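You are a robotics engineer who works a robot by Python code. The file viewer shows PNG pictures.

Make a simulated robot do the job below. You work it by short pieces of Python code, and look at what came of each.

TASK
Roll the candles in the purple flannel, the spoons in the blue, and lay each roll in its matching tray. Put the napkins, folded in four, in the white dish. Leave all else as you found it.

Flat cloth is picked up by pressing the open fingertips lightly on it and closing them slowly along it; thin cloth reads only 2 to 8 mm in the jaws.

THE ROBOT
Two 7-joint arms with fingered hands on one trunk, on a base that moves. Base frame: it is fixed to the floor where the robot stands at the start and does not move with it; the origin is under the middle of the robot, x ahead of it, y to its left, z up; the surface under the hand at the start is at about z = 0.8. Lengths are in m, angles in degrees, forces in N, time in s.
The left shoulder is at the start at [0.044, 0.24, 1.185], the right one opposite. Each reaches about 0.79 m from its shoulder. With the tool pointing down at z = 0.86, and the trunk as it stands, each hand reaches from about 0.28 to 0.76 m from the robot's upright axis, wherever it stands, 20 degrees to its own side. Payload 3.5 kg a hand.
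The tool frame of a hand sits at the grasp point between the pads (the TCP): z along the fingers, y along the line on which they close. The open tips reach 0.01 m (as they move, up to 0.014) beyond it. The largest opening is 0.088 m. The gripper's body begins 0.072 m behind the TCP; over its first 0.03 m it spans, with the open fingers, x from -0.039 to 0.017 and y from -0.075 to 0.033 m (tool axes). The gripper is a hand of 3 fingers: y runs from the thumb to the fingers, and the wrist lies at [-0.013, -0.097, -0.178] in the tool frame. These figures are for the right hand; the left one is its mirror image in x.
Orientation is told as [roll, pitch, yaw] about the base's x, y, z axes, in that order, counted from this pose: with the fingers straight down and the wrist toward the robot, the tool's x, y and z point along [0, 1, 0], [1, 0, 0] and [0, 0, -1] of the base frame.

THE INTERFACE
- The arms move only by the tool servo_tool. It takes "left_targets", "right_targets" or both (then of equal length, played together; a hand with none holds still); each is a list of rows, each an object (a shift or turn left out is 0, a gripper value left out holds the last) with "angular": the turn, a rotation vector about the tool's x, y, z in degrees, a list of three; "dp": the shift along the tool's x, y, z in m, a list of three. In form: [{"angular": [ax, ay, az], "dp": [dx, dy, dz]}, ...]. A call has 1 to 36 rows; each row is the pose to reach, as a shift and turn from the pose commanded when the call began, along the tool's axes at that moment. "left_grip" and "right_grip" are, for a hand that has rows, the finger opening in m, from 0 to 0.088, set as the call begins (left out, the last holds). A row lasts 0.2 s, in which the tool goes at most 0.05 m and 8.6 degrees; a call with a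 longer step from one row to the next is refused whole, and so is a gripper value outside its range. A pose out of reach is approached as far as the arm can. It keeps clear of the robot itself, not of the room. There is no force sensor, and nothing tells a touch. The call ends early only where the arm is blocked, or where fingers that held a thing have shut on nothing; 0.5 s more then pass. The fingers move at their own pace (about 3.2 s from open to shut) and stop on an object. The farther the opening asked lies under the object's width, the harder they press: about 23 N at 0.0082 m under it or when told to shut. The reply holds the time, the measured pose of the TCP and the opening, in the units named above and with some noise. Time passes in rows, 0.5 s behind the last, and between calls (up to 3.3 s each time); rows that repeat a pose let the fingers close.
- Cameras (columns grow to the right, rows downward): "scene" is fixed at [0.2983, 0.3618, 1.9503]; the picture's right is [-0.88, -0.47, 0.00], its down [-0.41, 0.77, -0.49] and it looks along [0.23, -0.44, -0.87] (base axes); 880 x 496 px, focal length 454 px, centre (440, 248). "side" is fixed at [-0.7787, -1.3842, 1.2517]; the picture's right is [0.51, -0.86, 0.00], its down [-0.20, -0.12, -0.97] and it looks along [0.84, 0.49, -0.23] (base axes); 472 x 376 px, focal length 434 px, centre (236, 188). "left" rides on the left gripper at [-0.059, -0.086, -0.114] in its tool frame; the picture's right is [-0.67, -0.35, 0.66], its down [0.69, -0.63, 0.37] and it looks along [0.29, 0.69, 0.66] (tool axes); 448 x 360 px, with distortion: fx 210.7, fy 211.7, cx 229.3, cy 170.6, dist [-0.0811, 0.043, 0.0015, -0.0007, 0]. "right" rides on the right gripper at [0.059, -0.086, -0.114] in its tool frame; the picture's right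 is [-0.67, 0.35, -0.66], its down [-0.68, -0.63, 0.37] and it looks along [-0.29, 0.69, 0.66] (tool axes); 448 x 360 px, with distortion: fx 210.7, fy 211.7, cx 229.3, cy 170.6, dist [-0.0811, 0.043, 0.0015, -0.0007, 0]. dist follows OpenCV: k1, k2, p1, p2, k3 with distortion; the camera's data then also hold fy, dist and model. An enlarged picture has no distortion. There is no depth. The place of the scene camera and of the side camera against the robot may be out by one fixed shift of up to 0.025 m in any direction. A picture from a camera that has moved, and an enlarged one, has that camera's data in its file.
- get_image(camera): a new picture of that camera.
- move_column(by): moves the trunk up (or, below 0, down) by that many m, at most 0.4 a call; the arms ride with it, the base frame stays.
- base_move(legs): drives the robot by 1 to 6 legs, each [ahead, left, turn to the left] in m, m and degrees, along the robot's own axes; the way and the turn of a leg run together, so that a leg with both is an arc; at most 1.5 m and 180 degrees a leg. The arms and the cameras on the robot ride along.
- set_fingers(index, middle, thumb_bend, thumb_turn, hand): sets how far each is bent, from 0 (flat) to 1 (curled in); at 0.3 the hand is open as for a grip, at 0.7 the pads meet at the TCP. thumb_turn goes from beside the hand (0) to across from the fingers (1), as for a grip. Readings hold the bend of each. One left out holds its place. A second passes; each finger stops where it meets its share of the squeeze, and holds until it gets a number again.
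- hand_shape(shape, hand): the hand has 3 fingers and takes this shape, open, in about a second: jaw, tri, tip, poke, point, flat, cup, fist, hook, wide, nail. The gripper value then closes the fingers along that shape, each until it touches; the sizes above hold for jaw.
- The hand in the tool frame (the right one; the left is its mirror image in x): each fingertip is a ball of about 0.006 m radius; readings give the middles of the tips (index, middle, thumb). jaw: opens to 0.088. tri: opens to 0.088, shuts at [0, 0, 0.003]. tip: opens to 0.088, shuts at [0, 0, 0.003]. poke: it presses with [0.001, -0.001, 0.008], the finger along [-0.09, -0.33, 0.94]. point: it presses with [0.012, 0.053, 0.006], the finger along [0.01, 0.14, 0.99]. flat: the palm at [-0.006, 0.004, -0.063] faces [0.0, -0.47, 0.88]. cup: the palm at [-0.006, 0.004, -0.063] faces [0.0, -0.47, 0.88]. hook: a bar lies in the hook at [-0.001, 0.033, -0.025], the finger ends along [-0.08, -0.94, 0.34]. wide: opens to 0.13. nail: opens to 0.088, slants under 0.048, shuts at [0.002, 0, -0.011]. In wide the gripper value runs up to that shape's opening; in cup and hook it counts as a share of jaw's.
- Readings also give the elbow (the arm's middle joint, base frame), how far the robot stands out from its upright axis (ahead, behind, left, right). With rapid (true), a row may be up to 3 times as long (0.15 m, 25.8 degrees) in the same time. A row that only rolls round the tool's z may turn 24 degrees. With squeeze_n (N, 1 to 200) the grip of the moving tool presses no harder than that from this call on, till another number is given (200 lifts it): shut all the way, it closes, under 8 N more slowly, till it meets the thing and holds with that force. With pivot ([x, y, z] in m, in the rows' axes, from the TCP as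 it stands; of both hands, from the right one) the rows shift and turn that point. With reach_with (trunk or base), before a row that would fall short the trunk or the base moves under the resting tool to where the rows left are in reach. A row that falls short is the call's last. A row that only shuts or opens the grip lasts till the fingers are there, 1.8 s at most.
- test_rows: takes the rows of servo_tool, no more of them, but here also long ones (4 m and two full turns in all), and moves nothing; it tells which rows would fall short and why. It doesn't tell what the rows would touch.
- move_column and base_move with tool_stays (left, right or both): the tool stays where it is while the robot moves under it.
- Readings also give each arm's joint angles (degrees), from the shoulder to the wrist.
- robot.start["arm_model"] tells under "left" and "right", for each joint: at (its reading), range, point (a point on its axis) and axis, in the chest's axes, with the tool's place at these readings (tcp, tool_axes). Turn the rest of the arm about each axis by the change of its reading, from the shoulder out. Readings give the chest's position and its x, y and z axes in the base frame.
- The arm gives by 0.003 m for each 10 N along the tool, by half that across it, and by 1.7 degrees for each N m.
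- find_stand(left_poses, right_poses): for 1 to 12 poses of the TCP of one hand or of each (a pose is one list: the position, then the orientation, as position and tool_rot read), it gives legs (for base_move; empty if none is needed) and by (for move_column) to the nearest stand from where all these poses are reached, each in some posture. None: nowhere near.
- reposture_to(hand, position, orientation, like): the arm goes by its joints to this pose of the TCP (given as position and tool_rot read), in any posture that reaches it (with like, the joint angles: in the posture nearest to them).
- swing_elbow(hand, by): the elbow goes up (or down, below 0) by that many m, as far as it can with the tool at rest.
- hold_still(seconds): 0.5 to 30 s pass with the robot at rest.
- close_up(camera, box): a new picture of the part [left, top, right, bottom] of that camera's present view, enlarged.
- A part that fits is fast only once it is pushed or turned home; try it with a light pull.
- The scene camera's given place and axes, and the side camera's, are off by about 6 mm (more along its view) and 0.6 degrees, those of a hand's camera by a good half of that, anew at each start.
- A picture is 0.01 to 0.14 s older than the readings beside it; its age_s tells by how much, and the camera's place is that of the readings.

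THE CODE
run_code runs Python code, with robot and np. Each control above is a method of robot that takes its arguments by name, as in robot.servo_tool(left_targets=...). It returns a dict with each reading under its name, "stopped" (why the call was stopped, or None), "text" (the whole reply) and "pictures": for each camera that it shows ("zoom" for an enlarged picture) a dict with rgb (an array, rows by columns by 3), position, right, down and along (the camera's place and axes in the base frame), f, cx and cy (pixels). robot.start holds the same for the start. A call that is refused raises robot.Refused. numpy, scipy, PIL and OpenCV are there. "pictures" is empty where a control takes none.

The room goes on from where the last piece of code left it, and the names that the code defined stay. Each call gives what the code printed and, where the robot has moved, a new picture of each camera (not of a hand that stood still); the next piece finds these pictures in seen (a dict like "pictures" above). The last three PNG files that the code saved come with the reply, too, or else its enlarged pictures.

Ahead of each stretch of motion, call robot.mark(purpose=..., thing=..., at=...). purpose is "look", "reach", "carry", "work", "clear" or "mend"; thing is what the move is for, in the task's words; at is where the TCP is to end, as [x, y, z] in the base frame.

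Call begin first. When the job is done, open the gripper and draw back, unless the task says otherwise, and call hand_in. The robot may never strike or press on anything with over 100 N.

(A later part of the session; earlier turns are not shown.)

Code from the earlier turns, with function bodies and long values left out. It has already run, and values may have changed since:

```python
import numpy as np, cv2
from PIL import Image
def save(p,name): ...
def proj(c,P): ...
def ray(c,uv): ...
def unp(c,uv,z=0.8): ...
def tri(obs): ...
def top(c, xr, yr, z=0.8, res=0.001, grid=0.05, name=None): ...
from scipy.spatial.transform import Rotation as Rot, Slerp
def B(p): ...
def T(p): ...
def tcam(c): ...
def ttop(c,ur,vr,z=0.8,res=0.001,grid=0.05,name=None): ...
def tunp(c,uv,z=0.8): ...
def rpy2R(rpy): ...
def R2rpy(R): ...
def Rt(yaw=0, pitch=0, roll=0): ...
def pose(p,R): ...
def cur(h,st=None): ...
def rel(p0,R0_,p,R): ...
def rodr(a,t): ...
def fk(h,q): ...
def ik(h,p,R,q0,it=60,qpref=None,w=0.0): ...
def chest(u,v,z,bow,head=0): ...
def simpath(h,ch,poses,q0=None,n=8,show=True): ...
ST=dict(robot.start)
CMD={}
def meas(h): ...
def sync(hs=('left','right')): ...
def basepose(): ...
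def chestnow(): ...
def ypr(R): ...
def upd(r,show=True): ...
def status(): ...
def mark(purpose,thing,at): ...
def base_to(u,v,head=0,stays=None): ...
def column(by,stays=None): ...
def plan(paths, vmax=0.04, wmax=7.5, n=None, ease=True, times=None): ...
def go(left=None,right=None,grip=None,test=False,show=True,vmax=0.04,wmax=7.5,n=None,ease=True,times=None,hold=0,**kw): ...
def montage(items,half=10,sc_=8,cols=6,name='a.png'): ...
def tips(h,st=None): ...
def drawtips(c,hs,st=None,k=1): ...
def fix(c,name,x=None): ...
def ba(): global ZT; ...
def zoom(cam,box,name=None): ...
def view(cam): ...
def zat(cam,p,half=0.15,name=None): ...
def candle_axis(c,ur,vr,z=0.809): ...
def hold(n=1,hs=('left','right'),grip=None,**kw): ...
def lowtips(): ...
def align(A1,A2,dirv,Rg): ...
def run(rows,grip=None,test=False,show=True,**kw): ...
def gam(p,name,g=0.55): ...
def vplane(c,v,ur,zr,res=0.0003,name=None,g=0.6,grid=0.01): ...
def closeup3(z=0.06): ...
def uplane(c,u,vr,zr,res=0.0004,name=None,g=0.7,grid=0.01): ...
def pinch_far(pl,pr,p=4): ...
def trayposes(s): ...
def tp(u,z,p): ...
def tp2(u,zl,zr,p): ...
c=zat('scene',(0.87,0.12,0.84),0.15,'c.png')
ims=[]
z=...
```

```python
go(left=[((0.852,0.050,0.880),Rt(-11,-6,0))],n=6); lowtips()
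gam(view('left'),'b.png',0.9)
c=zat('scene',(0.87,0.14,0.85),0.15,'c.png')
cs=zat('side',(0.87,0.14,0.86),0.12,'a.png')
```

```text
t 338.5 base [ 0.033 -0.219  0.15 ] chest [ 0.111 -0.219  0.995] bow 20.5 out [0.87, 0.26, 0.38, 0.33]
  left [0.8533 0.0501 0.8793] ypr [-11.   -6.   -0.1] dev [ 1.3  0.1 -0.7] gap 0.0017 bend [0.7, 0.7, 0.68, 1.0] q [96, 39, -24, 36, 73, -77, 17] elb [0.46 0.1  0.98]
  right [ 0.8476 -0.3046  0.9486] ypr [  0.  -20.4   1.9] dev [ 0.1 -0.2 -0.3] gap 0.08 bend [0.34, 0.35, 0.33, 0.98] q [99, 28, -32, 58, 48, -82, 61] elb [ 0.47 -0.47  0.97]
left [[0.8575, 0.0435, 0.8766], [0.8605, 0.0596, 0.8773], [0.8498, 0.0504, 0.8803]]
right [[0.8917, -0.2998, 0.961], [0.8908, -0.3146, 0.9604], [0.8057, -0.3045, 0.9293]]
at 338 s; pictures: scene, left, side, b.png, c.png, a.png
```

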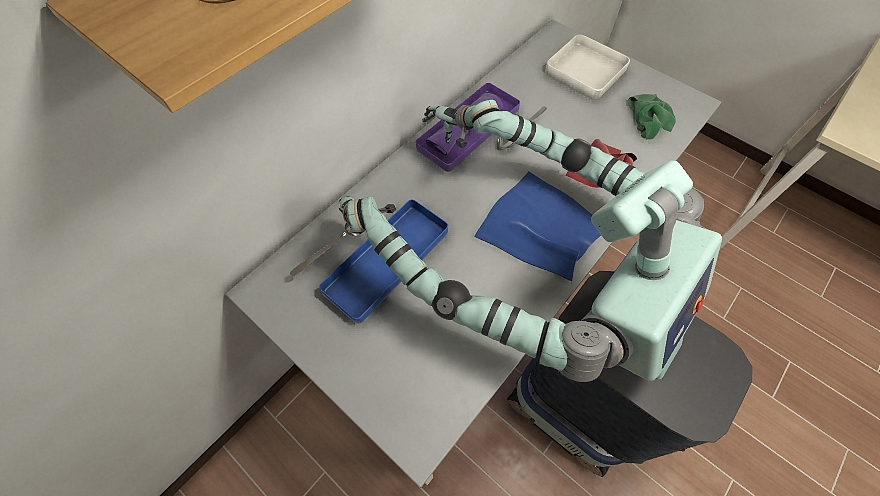

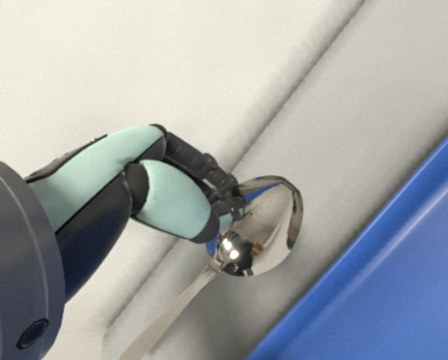

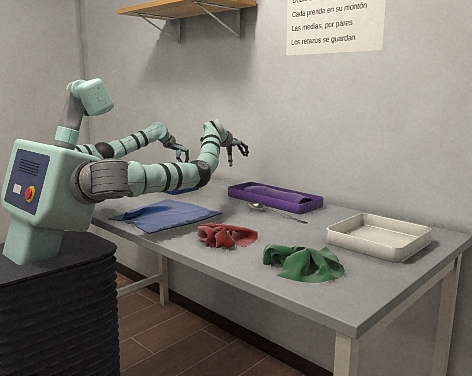

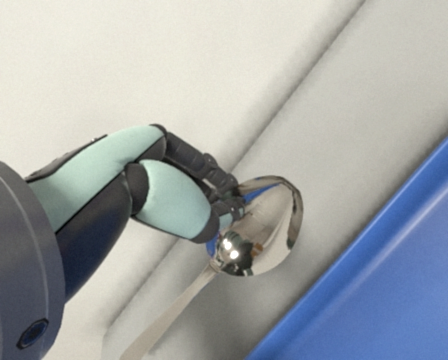

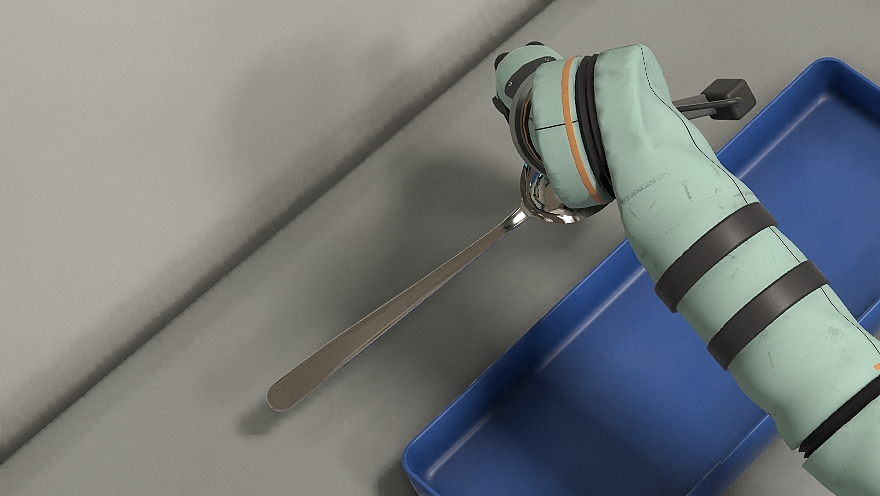

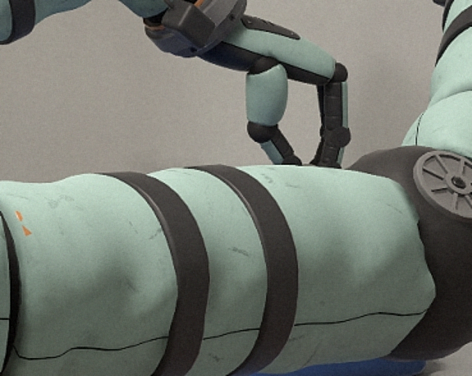

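```python
c=zat('scene',(0.45,-0.31,0.80),0.24); ttop(c,(0.24,0.66),(-0.55,-0.1),0.804,0.0007,0.02,'a.png')
cs=zat('side',(0.42,-0.31,0.81),0.16); gam(cs,'b.png',0.7)
for bv in (-0.219,-0.33):
    ch=chest(0.033+0.023,bv,1.14,8.6); print('--',bv)
    q=simpath('right',ch,[((0.72,bv-0.09,1.0),Rt(0,-15,2))],[77,41,-61,87,37,-74,95],show=False)
    simpath('right',ch,[((0.5,-0.27,0.92),Rt(25,-5,2)),((0.35,-0.245,0.812),Rt(45,0,0)),((0.35,-0.18,0.812),Rt(45,0,0)),((0.5,-0.4,0.92),Rt(20,0,0)),((0.712,-0.52,0.812),Rt(0,0,0)),((0.42,-0.22,0.83),Rt(0,0,0))],q)
    q=simpath('left',ch,[((0.72,bv+0.2,0.92),Rt(-11,-6,0))],[80,43,-58,87,50,-80,90],show=False)
    simpath('left',ch,[((0.42,-0.40,0.84),Rt(-11,-6,0))],q)
```

```text
-- -0.219
right [ 0.5  -0.27  0.92] q [ 70.  51. -64. 125.  65. -87.  92.] err 0.000 0.0 worst 0.000 elbow [ 0.36 -0.62  1.07] wrist [ 0.41 -0.33  1.09]
right [ 0.35  -0.245  0.812] q [ 56.  44. -79. 137.  46. -87.  87.] err 0.000 0.0 worst 0.000 elbow [ 0.33 -0.61  0.99] wrist [ 0.29 -0.32  0.99]
right [ 0.35  -0.18   0.812] q [ 59.  30. -79. 128.  50. -95.  91.] err 0.000 0.0 worst 0.000 elbow [ 0.35 -0.54  0.97] wrist [ 0.29 -0.26  0.99]
right [ 0.5  -0.4   0.92] q [ 63.  73. -58. 129.  73. -76.  79.] err 0.000 0.0 worst 0.000 elbow [ 0.29 -0.7   1.12] wrist [ 0.41 -0.45  1.1 ]
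right [ 0.712 -0.52   0.812] q [ 65.  50. -60.  63.  70. -54.  49.] err 0.000 0.0 worst 0.000 elbow [ 0.35 -0.62  1.05] wrist [ 0.62 -0.53  0.99]
right [ 0.42 -0.22  0.83] q [  60.   26.  -72.  122.   68. -133.  142.] err 0.000 0.0 worst 0.000 elbow [ 0.36 -0.52  0.97] wrist [ 0.32 -0.23  1.01]
left [ 0.42 -0.4   0.84] q [  74.   -2.  -78.   91.   58. -118.  131.] err 0.000 0.0 worst 0.000 elbow [ 0.36 -0.08  1.  ] wrist [ 0.31 -0.37  1.01]
-- -0.33
right [ 0.5  -0.27  0.92] q [ 78.  30. -68. 112.  65. -95. 101.] err 0.000 0.0 worst 0.000 elbow [ 0.4  -0.62  1.07] wrist [ 0.41 -0.33  1.09]
right [ 0.35  -0.245  0.812] q [ 67.  22. -84. 121.  51. -94.  98.] err 0.000 0.0 worst 0.000 elbow [ 0.37 -0.6   0.99] wrist [ 0.29 -0.32  0.99]
right [ 0.35  -0.18   0.812] q [ 70.  10. -83. 109.  53. -94.  97.] err 0.000 0.0 worst 0.000 elbow [ 0.37 -0.53  0.99] wrist [ 0.29 -0.26  0.99]
right [ 0.5  -0.4   0.92] q [ 72.  51. -64. 124.  73. -94.  96.] err 0.000 0.0 worst 0.000 elbow [ 0.36 -0.73  1.09] wrist [ 0.41 -0.44  1.1 ]
right [ 0.712 -0.52   0.812] q [ 69.  40. -62.  65.  62. -62.  65.] err 0.000 0.0 worst 0.000 elbow [ 0.38 -0.68  1.04] wrist [ 0.62 -0.53  0.99]
right [ 0.42 -0.22  0.83] q [  66.    5.  -73.  101.   68. -133.  142.] err 0.000 0.0 worst 0.000 elbow [ 0.36 -0.52  0.97] wrist [ 0.32 -0.23  1.01]
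left [ 0.42 -0.4   0.84] q [  66.   17.  -77.  115.   58. -124.  132.] err 0.000 0.0 worst 0.000 elbow [ 0.37 -0.09  0.98] wrist [ 0.31 -0.37  1.01]
at 338 s; pictures: a.png, b.png
```

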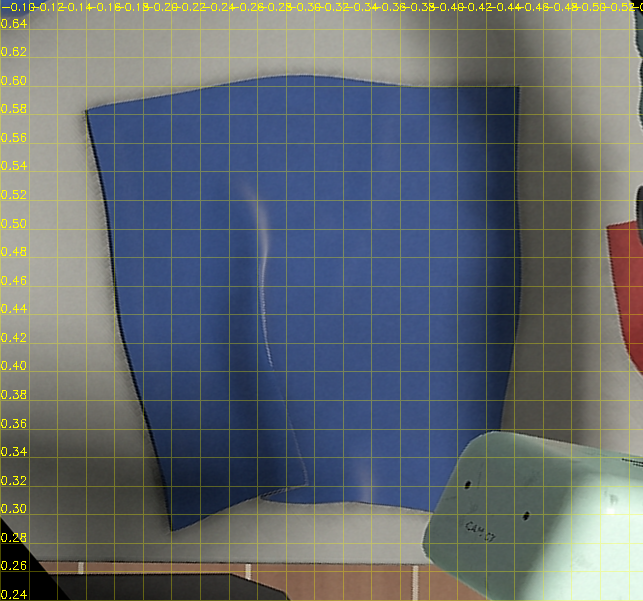

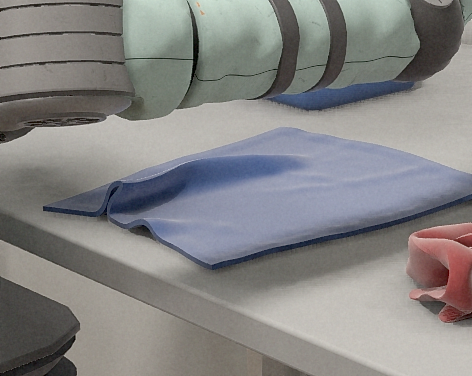

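```python
Lp=[((0.845,0.048,0.915),Rt(-11,-6,2)),((0.75,0.03,0.935),Rt(-9,-6,4))]
simpath('left',chestnow(),Lp,ST['left_joint angles'])
Rp=[((0.82,-0.33,0.955),Rt(0,-18,2)),((0.77,-0.38,0.96),Rt(0,-14,2))]
simpath('right',chestnow(),Rp,ST['right_joint angles'])
go(Lp,Rp,vmax=0.025,grip={'right':0.02})
column(0.145,stays='both')
gam(view('left'),'a.png',0.9)
```

```text
left [0.845 0.048 0.915] q [ 98.  41. -25.  41.  73. -83.  22.] err 0.000 0.0 worst 0.000 elbow [0.46 0.1  0.99] wrist [0.73 0.08 1.08]
left [0.75  0.03  0.935] q [  84.   52.  -23.   83.   82. -104.   53.] err 0.000 0.0 worst 0.000 elbow [0.43 0.17 0.95] wrist [0.64 0.05 1.1 ]
right [ 0.82  -0.33   0.955] q [ 95.  32. -29.  68.  54. -91.  64.] err 0.000 0.0 worst 0.000 elbow [ 0.47 -0.5   0.96] wrist [ 0.67 -0.35  1.09]
right [ 0.77 -0.38  0.96] q [  88.   40.  -23.   83.   66. -106.   69.] err 0.000 0.0 worst 0.000 elbow [ 0.46 -0.55  0.94] wrist [ 0.63 -0.4   1.11]
t 340.9 base [ 0.033 -0.219  0.15 ] chest [ 0.111 -0.219  0.995] bow 20.4 out [0.78, 0.26, 0.47, 0.4]
  left [0.7509 0.0306 0.9347] ypr [-9.2 -6.1  4. ] dev [ 0.9  0.6 -0.3] gap 0.0019 bend [0.7, 0.7, 0.67, 1.0] q [84, 52, -24, 83, 82, -104, 53] elb [0.42 0.17 0.95]
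  right [ 0.7708 -0.3795  0.9592] ypr [  0.  -14.1   1.8] dev [ 0.8  0.5 -0.8] gap 0.0195 bend [0.61, 0.61, 0.61, 1.0] q [88, 39, -22, 83, 66, -107, 69] elb [ 0.45 -0.55  0.94]
t 343.8 base [ 0.033 -0.219  0.15 ] chest [ 0.045 -0.219  1.157] bow 7.7 out [0.78, 0.26, 0.43, 0.39]
  left [0.7515 0.03   0.9327] ypr [-9.1 -6.   4. ] dev [0. 0. 0.] gap 0.0019 bend [0.7, 0.7, 0.67, 1.0] q [66, 37, -32, 60, 62, -71, 33] elb [0.36 0.13 1.06]
  right [ 0.7701 -0.3792  0.9581] ypr [ -0.1 -13.9   2.1] dev [0. 0. 0.] gap 0.0195 bend [0.61, 0.61, 0.61, 1.0] q [69, 30, -34, 62, 47, -70, 56] elb [ 0.38 -0.53  1.06]
at 344 s; pictures: scene, right, left, side, a.png
```

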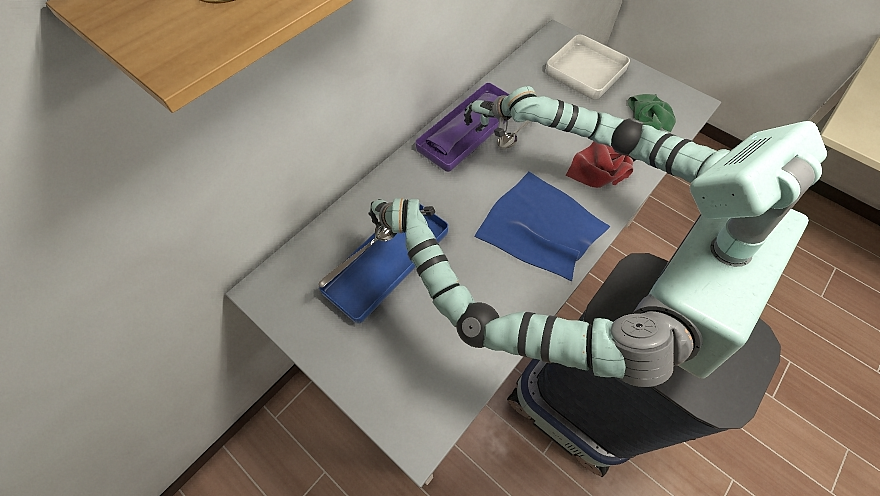

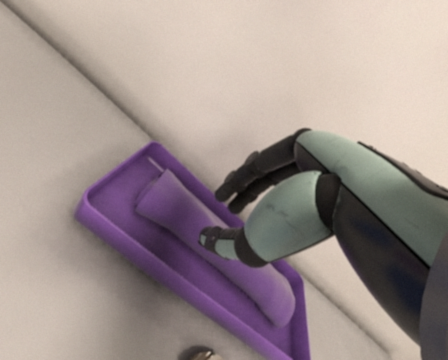

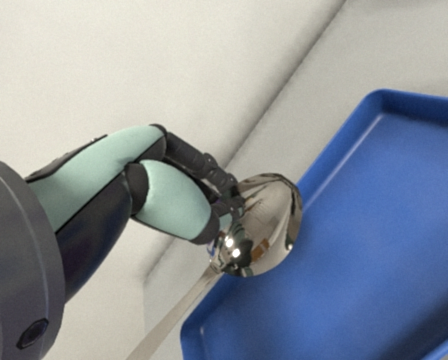

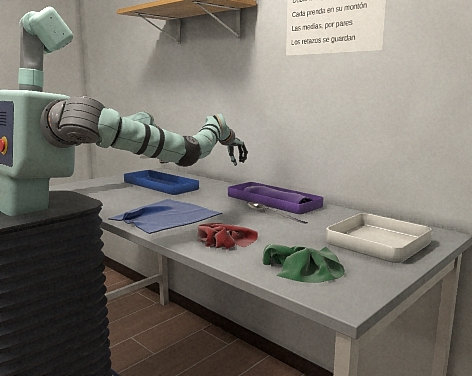

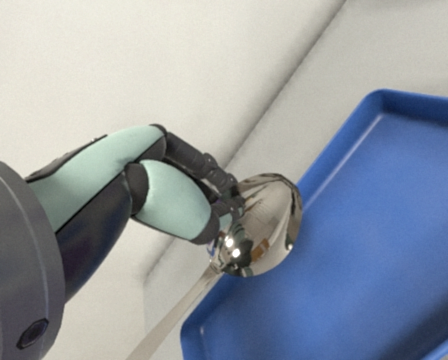

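```python
Rp=[((0.56,-0.31,0.92),Rt(20,-8,1)),((0.37,-0.245,0.86),Rt(43,-1,0)),((0.338,-0.235,0.822),Rt(45,0,0))]
simpath('right',chestnow(),Rp+[((0.354,-0.170,0.8135),Rt(32,0,0))],ST['right_joint angles'])
r=go(right=Rp,test=True)
mark('reach','blue flannel',(0.338,-0.235,0.814))
if 'every row' in r['text']: go(right=Rp); lowtips()
c=zat('scene',(0.45,-0.31,0.80),0.24); ttop(c,(0.24,0.66),(-0.55,-0.1),0.804,0.0007,0.02,'a.png')
```

```text
right [ 0.56 -0.31  0.92] q [ 48.  38. -37. 113.  58. -93.  68.] err 0.000 0.0 worst 0.000 elbow [ 0.31 -0.6   0.99] wrist [ 0.45 -0.37  1.08]
right [ 0.37  -0.245  0.86 ] q [  37.   35.  -53.  135.   56. -102.   70.] err 0.000 0.0 worst 0.000 elbow [ 0.26 -0.59  0.94] wrist [ 0.31 -0.32  1.04]
right [ 0.338 -0.235  0.822] q [ 33.  33. -60. 134.  47. -98.  68.] err 0.000 0.0 worst 0.000 elbow [ 0.24 -0.58  0.92] wrist [ 0.28 -0.31  1.  ]
right [ 0.354 -0.17   0.814] q [  33.   15.  -62.  122.   40. -111.   81.] err 0.000 0.0 worst 0.000 elbow [ 0.24 -0.5   0.89] wrist [ 0.28 -0.23  0.99]
TEST 14 rows: ['every row is in reach']
t 347.7 base [ 0.033 -0.219  0.15 ] chest [ 0.044 -0.219  1.157] bow 7.6 out [0.76, 0.26, 0.42, 0.43]
  left [0.7513 0.03   0.9339] ypr [-9.2 -6.1  4. ] dev [-0.1  0.1  1.2] gap 0.0013 bend [0.7, 0.7, 0.67, 1.0] q [66, 37, -32, 59, 62, -70, 33] elb [0.36 0.13 1.06]
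  right [ 0.3391 -0.2352  0.8222] ypr [45.  -0.2 -0.3] dev [ 1.1 -0.2  0.2] gap 0.0195 bend [0.61, 0.61, 0.61, 1.0] q [33, 33, -60, 135, 47, -98, 68] elb [ 0.24 -0.59  0.92]
left [[0.7558, 0.0238, 0.9308], [0.7581, 0.0396, 0.9305], [0.7478, 0.0301, 0.9349]]
right [[0.3466, -0.2208, 0.8188], [0.3567, -0.2302, 0.8196], [0.3276, -0.2468, 0.8195]]
at 348 s; pictures: scene, right, side, a.png
```

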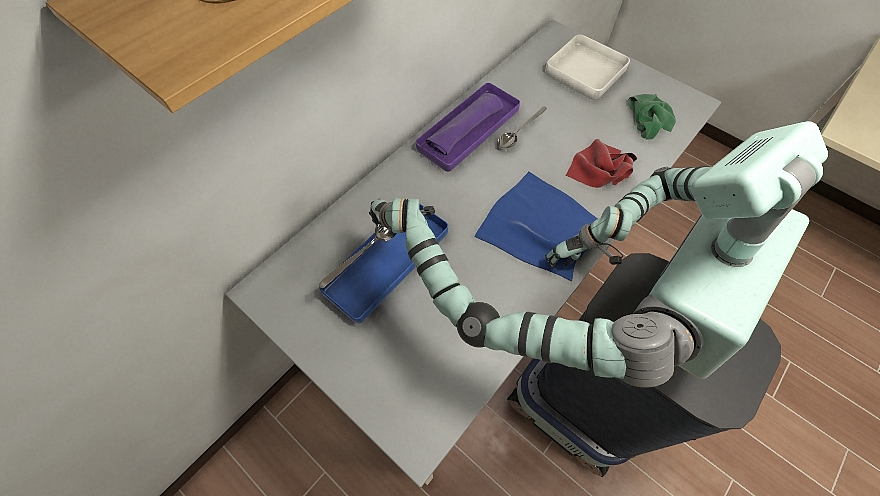

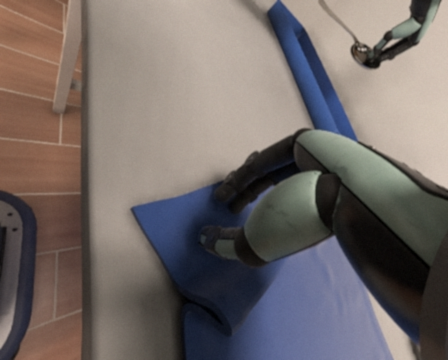

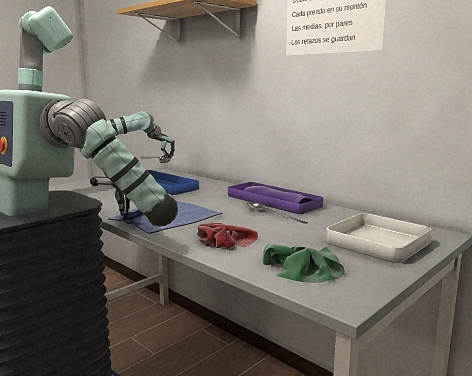

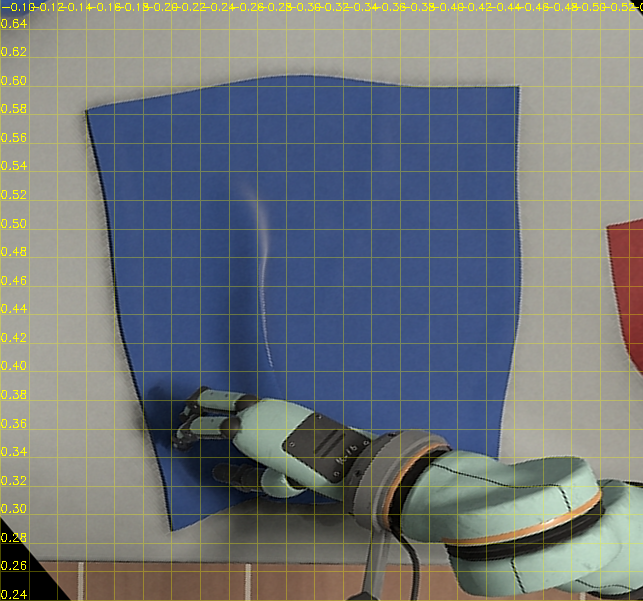

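```python
r=robot.swing_elbow(hand='right',by=0.09); upd(r,False); sync(['right']); status()
mark('work','blue flannel',(0.354,-0.168,0.812))
go(right=[((0.338,-0.235,0.8118),Rt(45,0,0))],n=2,ease=False); 
go(right=[((0.345,-0.20,0.8118),Rt(38,0,0)),((0.354,-0.168,0.8118),Rt(32,0,0))],vmax=0.012)
c=zat('scene',(0.45,-0.31,0.80),0.24); ttop(c,(0.24,0.66),(-0.55,-0.1),0.804,0.0007,0.02,'a.png')
cs=zat('side',(0.42,-0.31,0.81),0.16); gam(cs,'b.png',0.7)
```

```text
t 348.7 base [ 0.033 -0.219  0.15 ] chest [ 0.045 -0.219  1.157] bow 7.7 out [0.76, 0.26, 0.43, 0.44]
  left [0.7512 0.0307 0.9337] ypr [-9.2 -6.1  4. ] dev [-0.3  0.8  1. ] gap 0.0013 bend [0.7, 0.7, 0.67, 1.0] q [66, 37, -32, 59, 62, -71, 33] elb [0.36 0.13 1.06]
  right [ 0.3395 -0.2352  0.8221] ypr [44.8 -0.3 -0.4] dev [0. 0. 0.] gap 0.0195 bend [0.61, 0.61, 0.61, 1.0] q [57, 42, -82, 135, 44, -88, 89] elb [ 0.32 -0.6   1.01]
t 349.4 base [ 0.033 -0.219  0.15 ] chest [ 0.044 -0.219  1.157] bow 7.6 out [0.76, 0.26, 0.43, 0.44]
  left [0.751  0.0305 0.9342] ypr [-9.2 -6.1  4. ] dev [-0.4  0.5  1.5] gap 0.0013 bend [0.7, 0.7, 0.67, 1.0] q [66, 37, -32, 59, 62, -71, 33] elb [0.36 0.13 1.06]
  right [ 0.3372 -0.2354  0.8124] ypr [44.9  0.2  0.2] dev [-0.8 -0.4  0.6] gap 0.0197 bend [0.61, 0.61, 0.61, 1.0] q [56, 41, -82, 134, 43, -86, 88] elb [ 0.32 -0.6   1.01]
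t 351.1 base [ 0.033 -0.219  0.15 ] chest [ 0.044 -0.219  1.157] bow 7.6 out [0.76, 0.26, 0.43, 0.35]
  left [0.7509 0.0308 0.9343] ypr [-9.2 -6.1  4. ] dev [-0.6  0.8  1.6] gap 0.0013 bend [0.7, 0.7, 0.67, 1.0] q [66, 37, -32, 59, 62, -71, 33] elb [0.36 0.13 1.06]
  right [ 0.353  -0.1684  0.8123] ypr [31.9  0.6 -0.1] dev [-1.  -0.4  0.5] gap 0.0193 bend [0.61, 0.62, 0.61, 1.0] q [56, 24, -79, 123, 49, -105, 105] elb [ 0.33 -0.51  0.97]
at 351 s; pictures: scene, right, side, a.png, b.png
```

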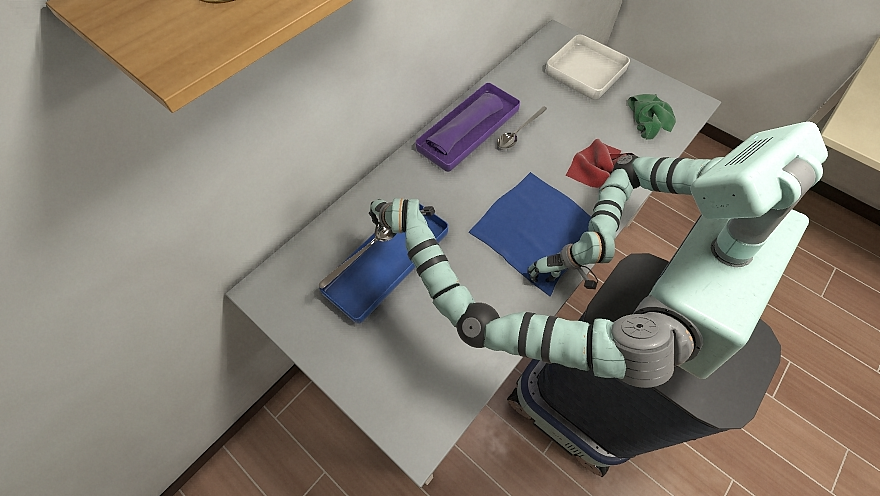

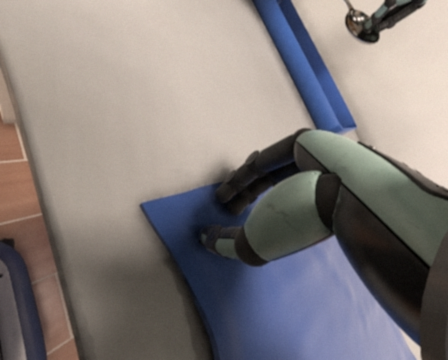

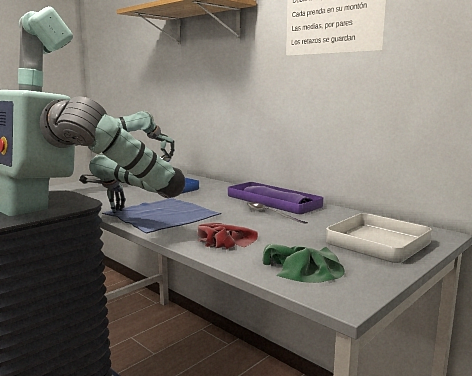

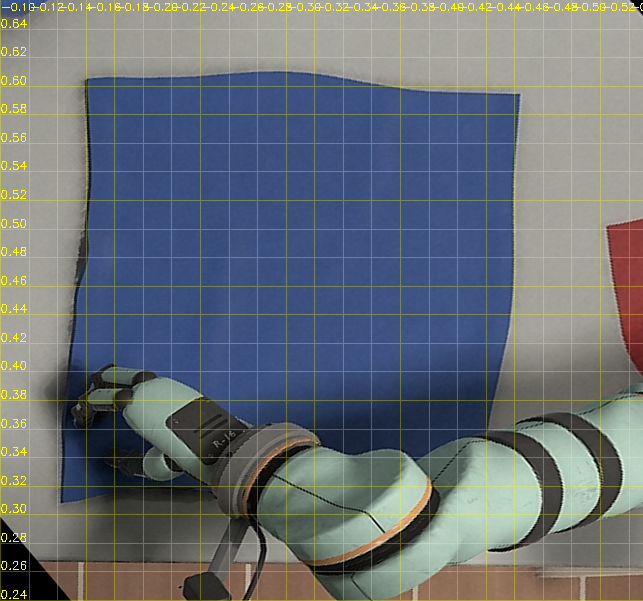

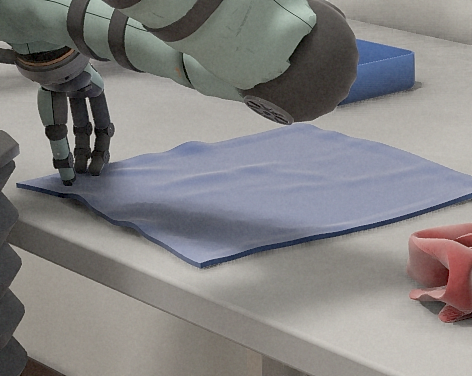

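```python
c1=zat('scene',(0.75,0.12,0.91),0.13,'a.png'); c2=zat('side',(0.75,0.12,0.91),0.13,'b.png'); c3=view('left'); c3z=zoom('left',[100,150,330,360],'c.png')
```

```text
at 351 s; pictures: a.png, b.png, c.png
```

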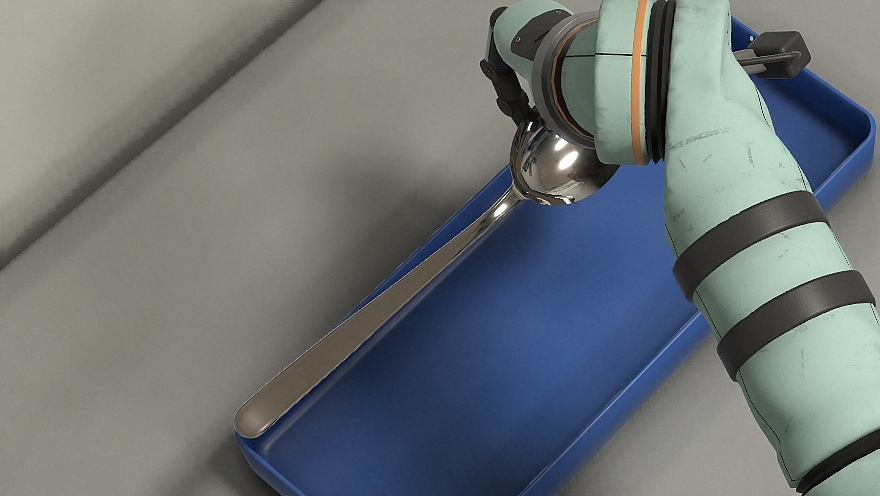

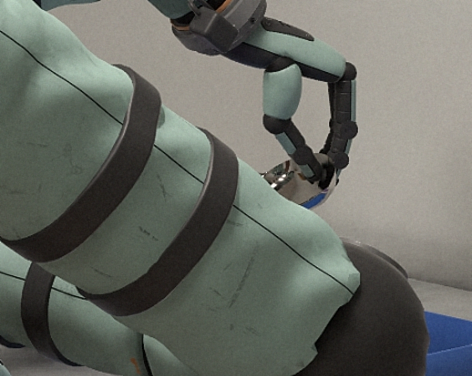

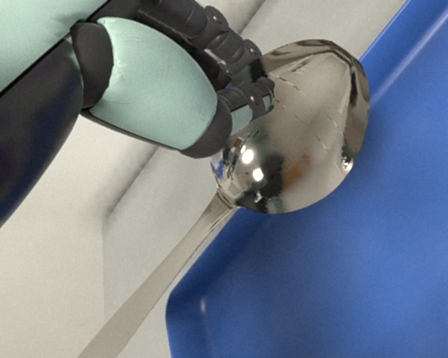

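```python
neck,e=tri([(c1,(517,192)),(c3z,(228,200))]); print('neck',T(neck).round(4),np.round(e,4))
nrm=np.cross(ray(c3z,(228,200)),ray(c3z,(95,358))); d=ray(c1,(239,430)); t=((c3z['position']-c1['position'])@nrm)/(d@nrm); end=c1['position']+t*d
print('end',T(end).round(4),np.linalg.norm(end-neck))
d=ray(c3z,(352,56)); o=c3z['position']; ts=np.linspace(0.08,0.2,241); 
for t in ts:
    p=o+t*d
    if abs(np.linalg.norm(p-neck)-0.079)<0.0003: print('tip',T(p).round(4),np.linalg.norm(p-end))
print(meas('left')[0])
```

```text
neck [0.7346 0.0742 0.9265] [0.0002 0.0002]
end [0.752  0.2584 0.9111] 0.18566800763807864
[0.75086344 0.03076199 0.9343    ]
at 351 s; pictures: none, as the robot has not moved
```

```python
pL,RL=meas('left'); nk=RL.T@(T(neck)-pL); en=RL.T@(T(end)-pL)
Rl=Rt(-0.8,10,4); tgt=np.array([0.411,-0.358,0.828])-Rl@nk
print('tcp',tgt.round(4),'end',(tgt+Rl@en).round(4))
Lp=[((0.62,-0.10,0.935),Rt(-7,-3,4)),((0.47,-0.33,0.90),Rt(-2,6,4)),(tgt+[0,0,0.02],Rl)]
Rp=[((0.37,-0.19,0.86),Rt(30,0,0)),((0.55,-0.45,0.90),Rt(10,0,0)),((0.708,-0.522,0.86),Rt(-1,0,0))]
simpath('left',chestnow(),Lp+[(tgt,Rl)],ST['left_joint angles']); simpath('right',chestnow(),Rp+[((0.712,-0.522,0.811),Rt(-1,0,0))],ST['right_joint angles'])
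c=zat('scene',(0.715,-0.6,0.81),0.13); ttop(c,(0.64,0.80),(-0.77,-0.45),0.818,0.0004,0.02,'a.png')
cs=zat('side',(0.715,-0.6,0.81),0.12); ttop(cs,(0.64,0.80),(-0.77,-0.45),0.818,0.0004,0.02,'b.png')
```

```text
tcp [ 0.4347 -0.3986  0.8291] end [ 0.3977 -0.1732  0.8166]
left [ 0.62  -0.1    0.935] q [  58.   34.  -37.   97.   61. -104.   76.] err 0.000 0.0 worst 0.000 elbow [0.34 0.12 1.02] wrist [ 0.51 -0.09  1.11]
left [ 0.47 -0.33  0.9 ] q [  63.   -2.  -51.   89.   67. -140.  120.] err 0.000 0.0 worst 0.000 elbow [ 0.33 -0.06  0.99] wrist [ 0.39 -0.33  1.09]
left [ 0.435 -0.399  0.849] q [  65.  -13.  -57.   72.   61. -126.  119.] err 0.000 0.0 worst 0.000 elbow [ 0.31 -0.12  1.  ] wrist [ 0.37 -0.4   1.04]
left [ 0.435 -0.399  0.829] q [  65.  -13.  -60.   70.   59. -122.  117.] err 0.000 0.0 worst 0.000 elbow [ 0.31 -0.12  0.99] wrist [ 0.37 -0.4   1.02]
right [ 0.37 -0.19  0.86] q [  59.   28.  -72.  128.   58. -111.  107.] err 0.000 0.0 worst 0.000 elbow [ 0.34 -0.53  0.99] wrist [ 0.29 -0.25  1.04]
right [ 0.55 -0.45  0.9 ] q [ 55.  69. -54. 114.  68. -73.  74.] err 0.000 0.0 worst 0.000 elbow [ 0.27 -0.7   1.1 ] wrist [ 0.46 -0.48  1.08]
right [ 0.708 -0.522  0.86 ] q [ 64.  50. -54.  64.  71. -60.  48.] err 0.000 0.0 worst 0.000 elbow [ 0.34 -0.62  1.08] wrist [ 0.61 -0.53  1.04]
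right [ 0.712 -0.522  0.811] q [ 62.  45. -56.  55.  68. -53.  44.] err 0.000 0.0 worst 0.000 elbow [ 0.34 -0.6   1.05] wrist [ 0.61 -0.53  0.99]
at 351 s; pictures: a.png, b.png
```

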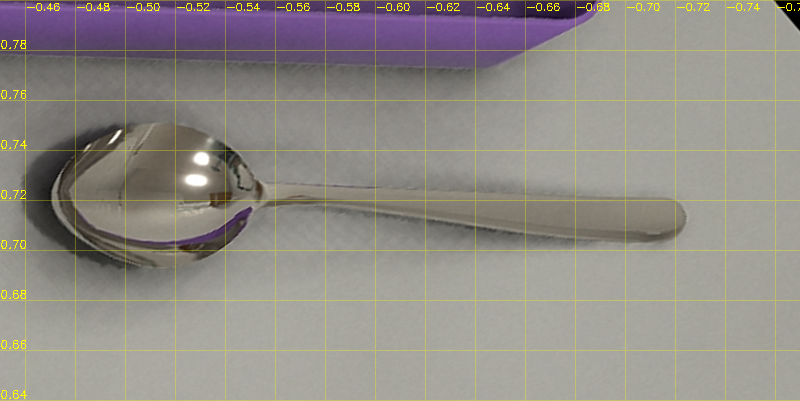

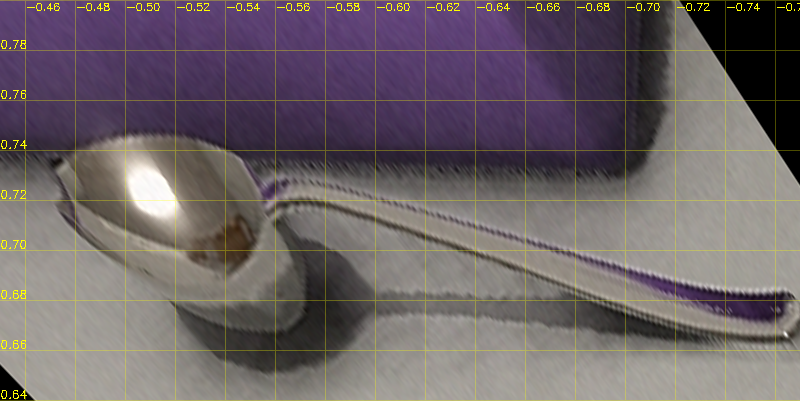

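```python
L0=CMD['left']
Rp=[((0.356,-0.170,0.835),Rt(32,0,0)),((0.43,-0.30,0.89),Rt(22,0,0)),((0.60,-0.48,0.90),Rt(8,0,0)),((0.71,-0.516,0.875),Rt(-1,0,0)),((0.722,-0.516,0.85),Rt(-1,0,0))]
Lp=[(L0[0]+[-0.003,-0.002,0],L0[1]),((0.72,0.0,0.935),Rt(-9,-5,4)),((0.60,-0.12,0.93),Rt(-6,-1,4)),((0.47,-0.33,0.89),Rt(-2,7,4)),(tgt+[0,0,0.02],Rl)]
r=go(Lp,Rp,test=True,vmax=0.035)
mark('carry','spoon',tgt)
if 'every row' in r['text']: go(Lp,Rp,vmax=0.035,grip={'right':0.07})
c=zat('scene',(0.45,-0.31,0.80),0.24); ttop(c,(0.24,0.66),(-0.55,-0.1),0.804,0.0007,0.02,'a.png')
c=zat('scene',(0.42,-0.28,0.83),0.14); ttop(c,(0.32,0.52),(-0.49,-0.11),0.842,0.00045,0.02,'b.png')
cs=zat('side',(0.42,-0.31,0.84),0.14); gam(cs,'c.png',0.7)
```

```text
TEST 23 rows: ['every row is in reach']
t 356.7 base [ 0.033 -0.219  0.15 ] chest [ 0.045 -0.222  1.156] bow 7.7 out [0.75, 0.26, 0.31, 0.45]
  left [ 0.4349 -0.3987  0.85  ] ypr [-0.6  9.8  4. ] dev [ 0.2 -0.1  0.9] gap 0.0011 bend [0.67, 0.7, 0.68, 1.0] q [80, -6, -72, 74, 77, -116, 128] elb [ 0.35 -0.11  1.05]
  right [ 0.7224 -0.5159  0.8472] ypr [-0.9  0.3 -0.1] dev [ 0.4  0.1 -2.8] gap 0.0703 bend [0.38, 0.38, 0.38, 0.99] q [65, 45, -52, 57, 70, -60, 45] elb [ 0.35 -0.6   1.07]
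at 357 s; pictures: scene, right, left, side, a.png, b.png, c.png
```

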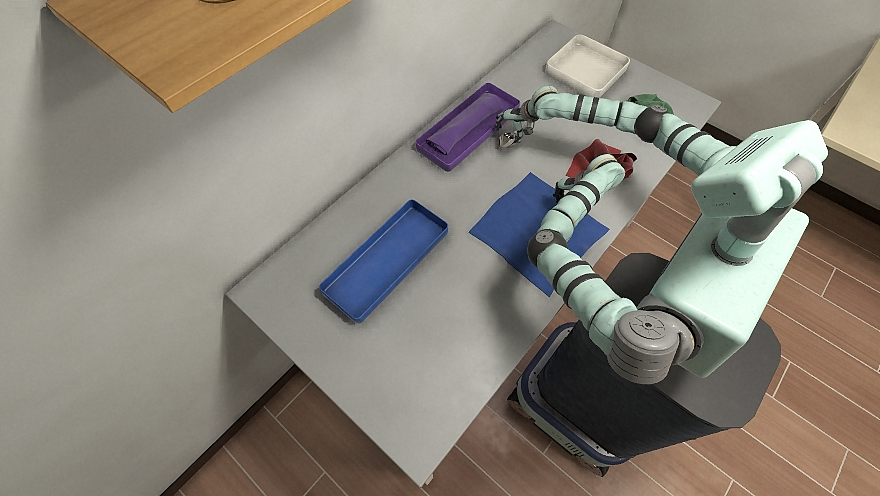

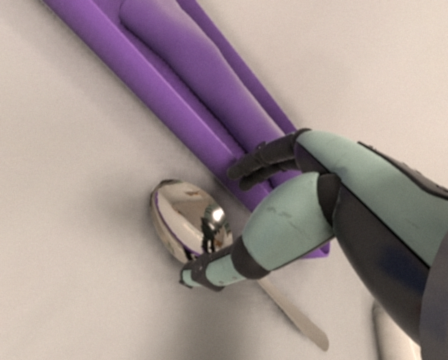

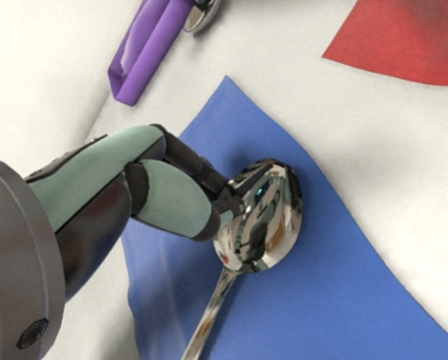

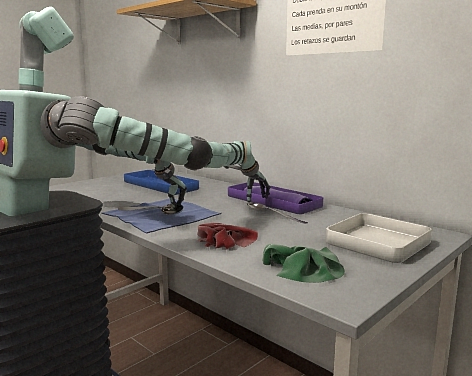

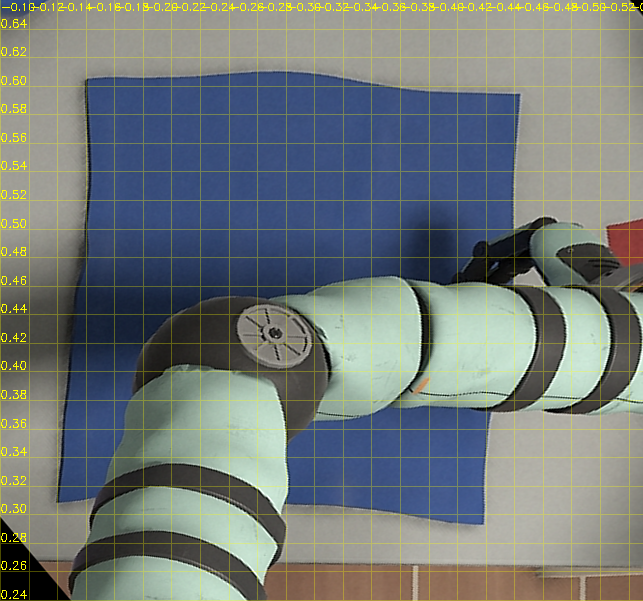

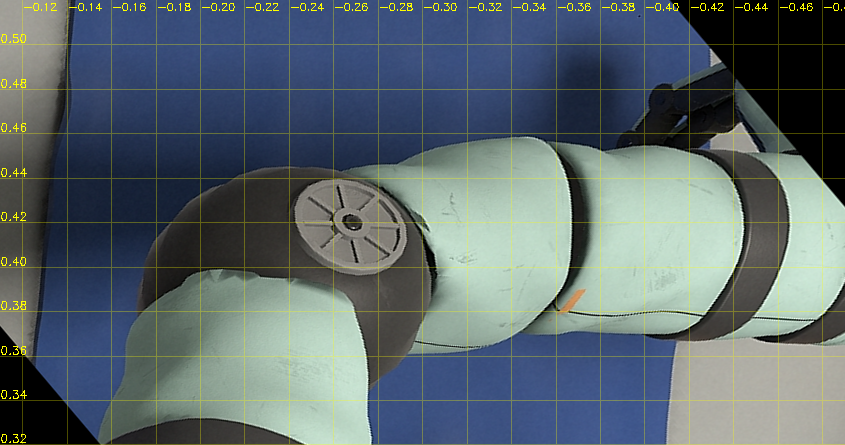

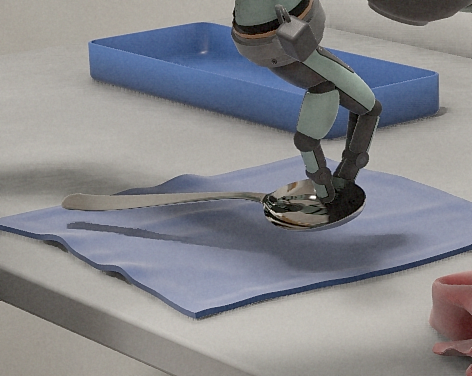

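```python
c3=view('left')
neck,e=tri([(cs,(263,200)),(c3,(228,273))]); print('neck',T(neck).round(4),np.round(e,4))
nrm=np.cross(ray(c3,(228,273)),ray(c3,(188,358))); d=ray(cs,(62,202)); t=((c3['position']-cs['position'])@nrm)/(d@nrm); end=cs['position']+t*d
print('end',T(end).round(4),np.linalg.norm(end-neck))
for t in np.arange(1.3,1.8,0.002):
    p=cs['position']+t*d
    if abs(np.linalg.norm(p-neck)-0.186)<0.001: print('cand',T(p).round(4))
tip,e=tri([(cs,(360,200)),(c3,(283,160))]); print('tip',T(tip).round(4),np.round(e,4))
```

```text
neck [ 0.4056 -0.3633  0.8452] [0.0008 0.0008]
end [ 0.3505 -0.1834  0.8193] 0.1900001711276451
cand [ 0.226  -0.3916  0.8883]
cand [ 0.2269 -0.39    0.8877]
cand [ 0.3474 -0.1885  0.821 ]
tip [ 0.4291 -0.4467  0.8568] [0.0004 0.0004]
at 357 s; pictures: none, as the robot has not moved
```

```python
pL,RL=meas('left'); nk=RL.T@(T(neck)-pL); en=RL.T@(T(end)-pL); tpp=RL.T@(T(tip)-pL)
Rl=Rot.from_euler('x',3,degrees=True).as_matrix()@Rot.from_euler('z',-14,degrees=True).as_matrix()@RL
tgt=np.array([0.410,-0.3535,0.8245])-Rl@nk
print('tcp',tgt.round(4),'end',(tgt+Rl@en).round(4),'tip',(tgt+Rl@tpp).round(4),ypr(Rl))
Lp=[(tgt+[0,0,0.012],Rl),(tgt,Rl)]
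r=go(left=Lp,test=True,vmax=0.01,wmax=4)
if 'every row' in r['text']: go(left=Lp,vmax=0.01,wmax=4)
cs=zat('side',(0.42,-0.31,0.83),0.14); gam(cs,'c.png',0.7)
c3=view('left'); ttop(c3,(0.32,0.52),(-0.49,-0.2),0.822,0.00045,0.02,'b.png')
```

```text
tcp [ 0.4298 -0.395   0.8271] end [ 0.4001 -0.1644  0.8085] tip [ 0.4126 -0.4406  0.8315] [-14.12844862  10.54569073   6.95229098]
TEST 6 rows: ['every row is in reach']
t 358.4 base [ 0.033 -0.219  0.15 ] chest [ 0.044 -0.222  1.157] bow 7.6 out [0.75, 0.26, 0.31, 0.45]
  left [ 0.4305 -0.395   0.8281] ypr [-13.8  10.5   7. ] dev [0.7 0.  1. ] gap 0.0021 bend [0.68, 0.7, 0.68, 1.0] q [86, -3, -84, 75, 79, -100, 114] elb [ 0.36 -0.11  1.08]
  right [ 0.722  -0.5155  0.848 ] ypr [-0.8  0.2 -0.1] dev [ 0.   0.5 -2. ] gap 0.0703 bend [0.38, 0.38, 0.38, 0.99] q [65, 45, -52, 57, 70, -60, 45] elb [ 0.35 -0.6   1.07]
at 358 s; pictures: scene, left, side, c.png, b.png
```

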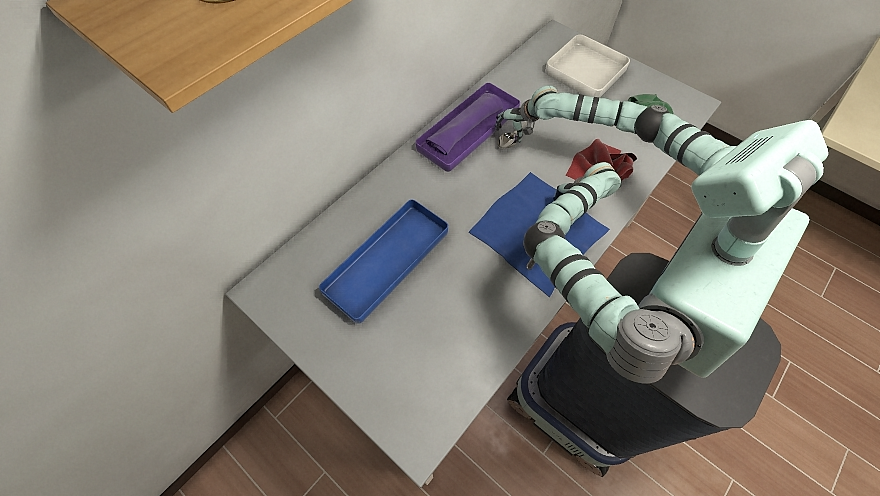

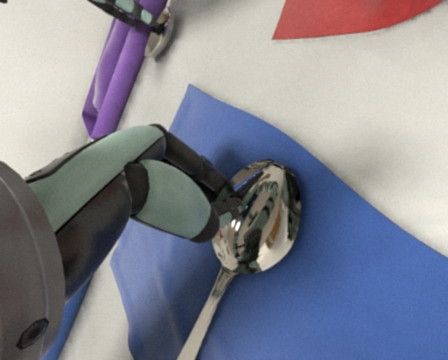

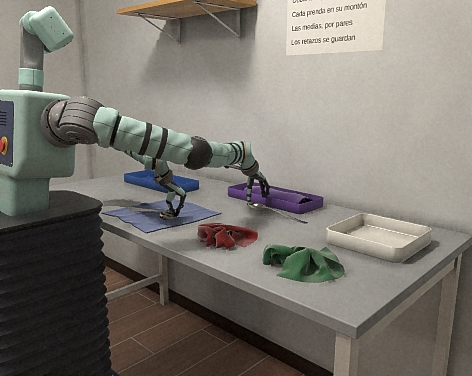

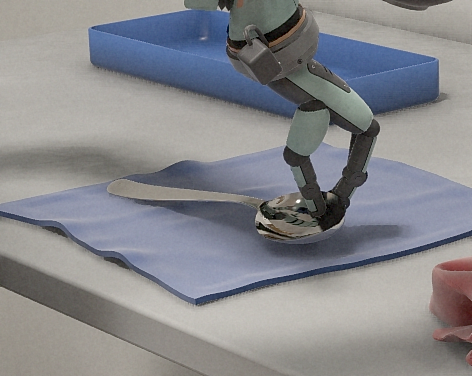

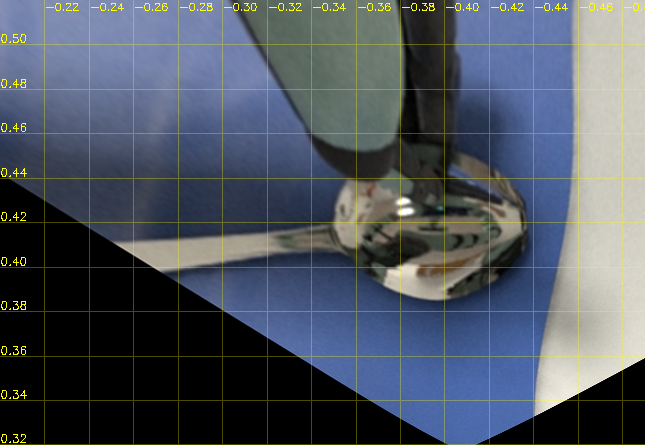

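```python
mark('clear','spoon',(0.52,-0.02,0.93))
p0=CMD['left'][0]
go(left=[(p0+[0.002,0,-0.0025],Rl)],grip=0.022,n=2,ease=False,show=False)
Lp=[(p0+[0.004,0.003,0.035],Rl),((0.47,-0.25,0.92),Rt(-10,3,3)),((0.53,-0.01,0.93),Rt(0,-4,-2))]
Rp=[((0.7227,-0.517,0.842),Rt(-1,0,0)),((0.7227,-0.517,0.826),Rt(-1,0,0)),((0.7227,-0.517,0.8135),Rt(-1,0,0))]
mark('reach','spoon',(0.7227,-0.517,0.8135))
go(Lp,Rp,vmax=0.04); lowtips()
c=zat('scene',(0.45,-0.31,0.80),0.24); ttop(c,(0.24,0.66),(-0.55,-0.1),0.812,0.0007,0.02,'a.png')
cs=zat('side',(0.72,-0.53,0.83),0.07); gam(cs,'c.png',0.7)
c3=view('right'); ttop(c3,(0.66,0.78),(-0.6,-0.45),0.818,0.00025,0.01,'b.png')
```

```text
t 363.2 base [ 0.033 -0.219  0.15 ] chest [ 0.044 -0.22   1.157] bow 7.7 out [0.75, 0.26, 0.54, 0.44]
  left [ 0.5299 -0.0098  0.931 ] ypr [ 0.3 -3.8 -2.1] dev [-0.1  0.2  1. ] gap 0.0193 bend [0.6, 0.6, 0.61, 1.0] q [75, 74, -76, 125, 64, -76, 104] elb [0.29 0.26 1.17]
  right [ 0.7227 -0.516   0.8114] ypr [-0.8  0.3 -0.1] dev [-0.   1.  -2.1] gap 0.0703 bend [0.38, 0.38, 0.38, 0.99] q [63, 42, -52, 51, 68, -54, 41] elb [ 0.35 -0.59  1.05]
left [[0.5476, -0.0152, 0.9279], [0.547, -0.0009, 0.9281], [0.5127, -0.0103, 0.9266]]
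right [[0.7633, -0.5115, 0.808], [0.7641, -0.5256, 0.8081], [0.6824, -0.5151, 0.8078]]
at 363 s; pictures: scene, right, left, side, a.png, c.png, b.png
```

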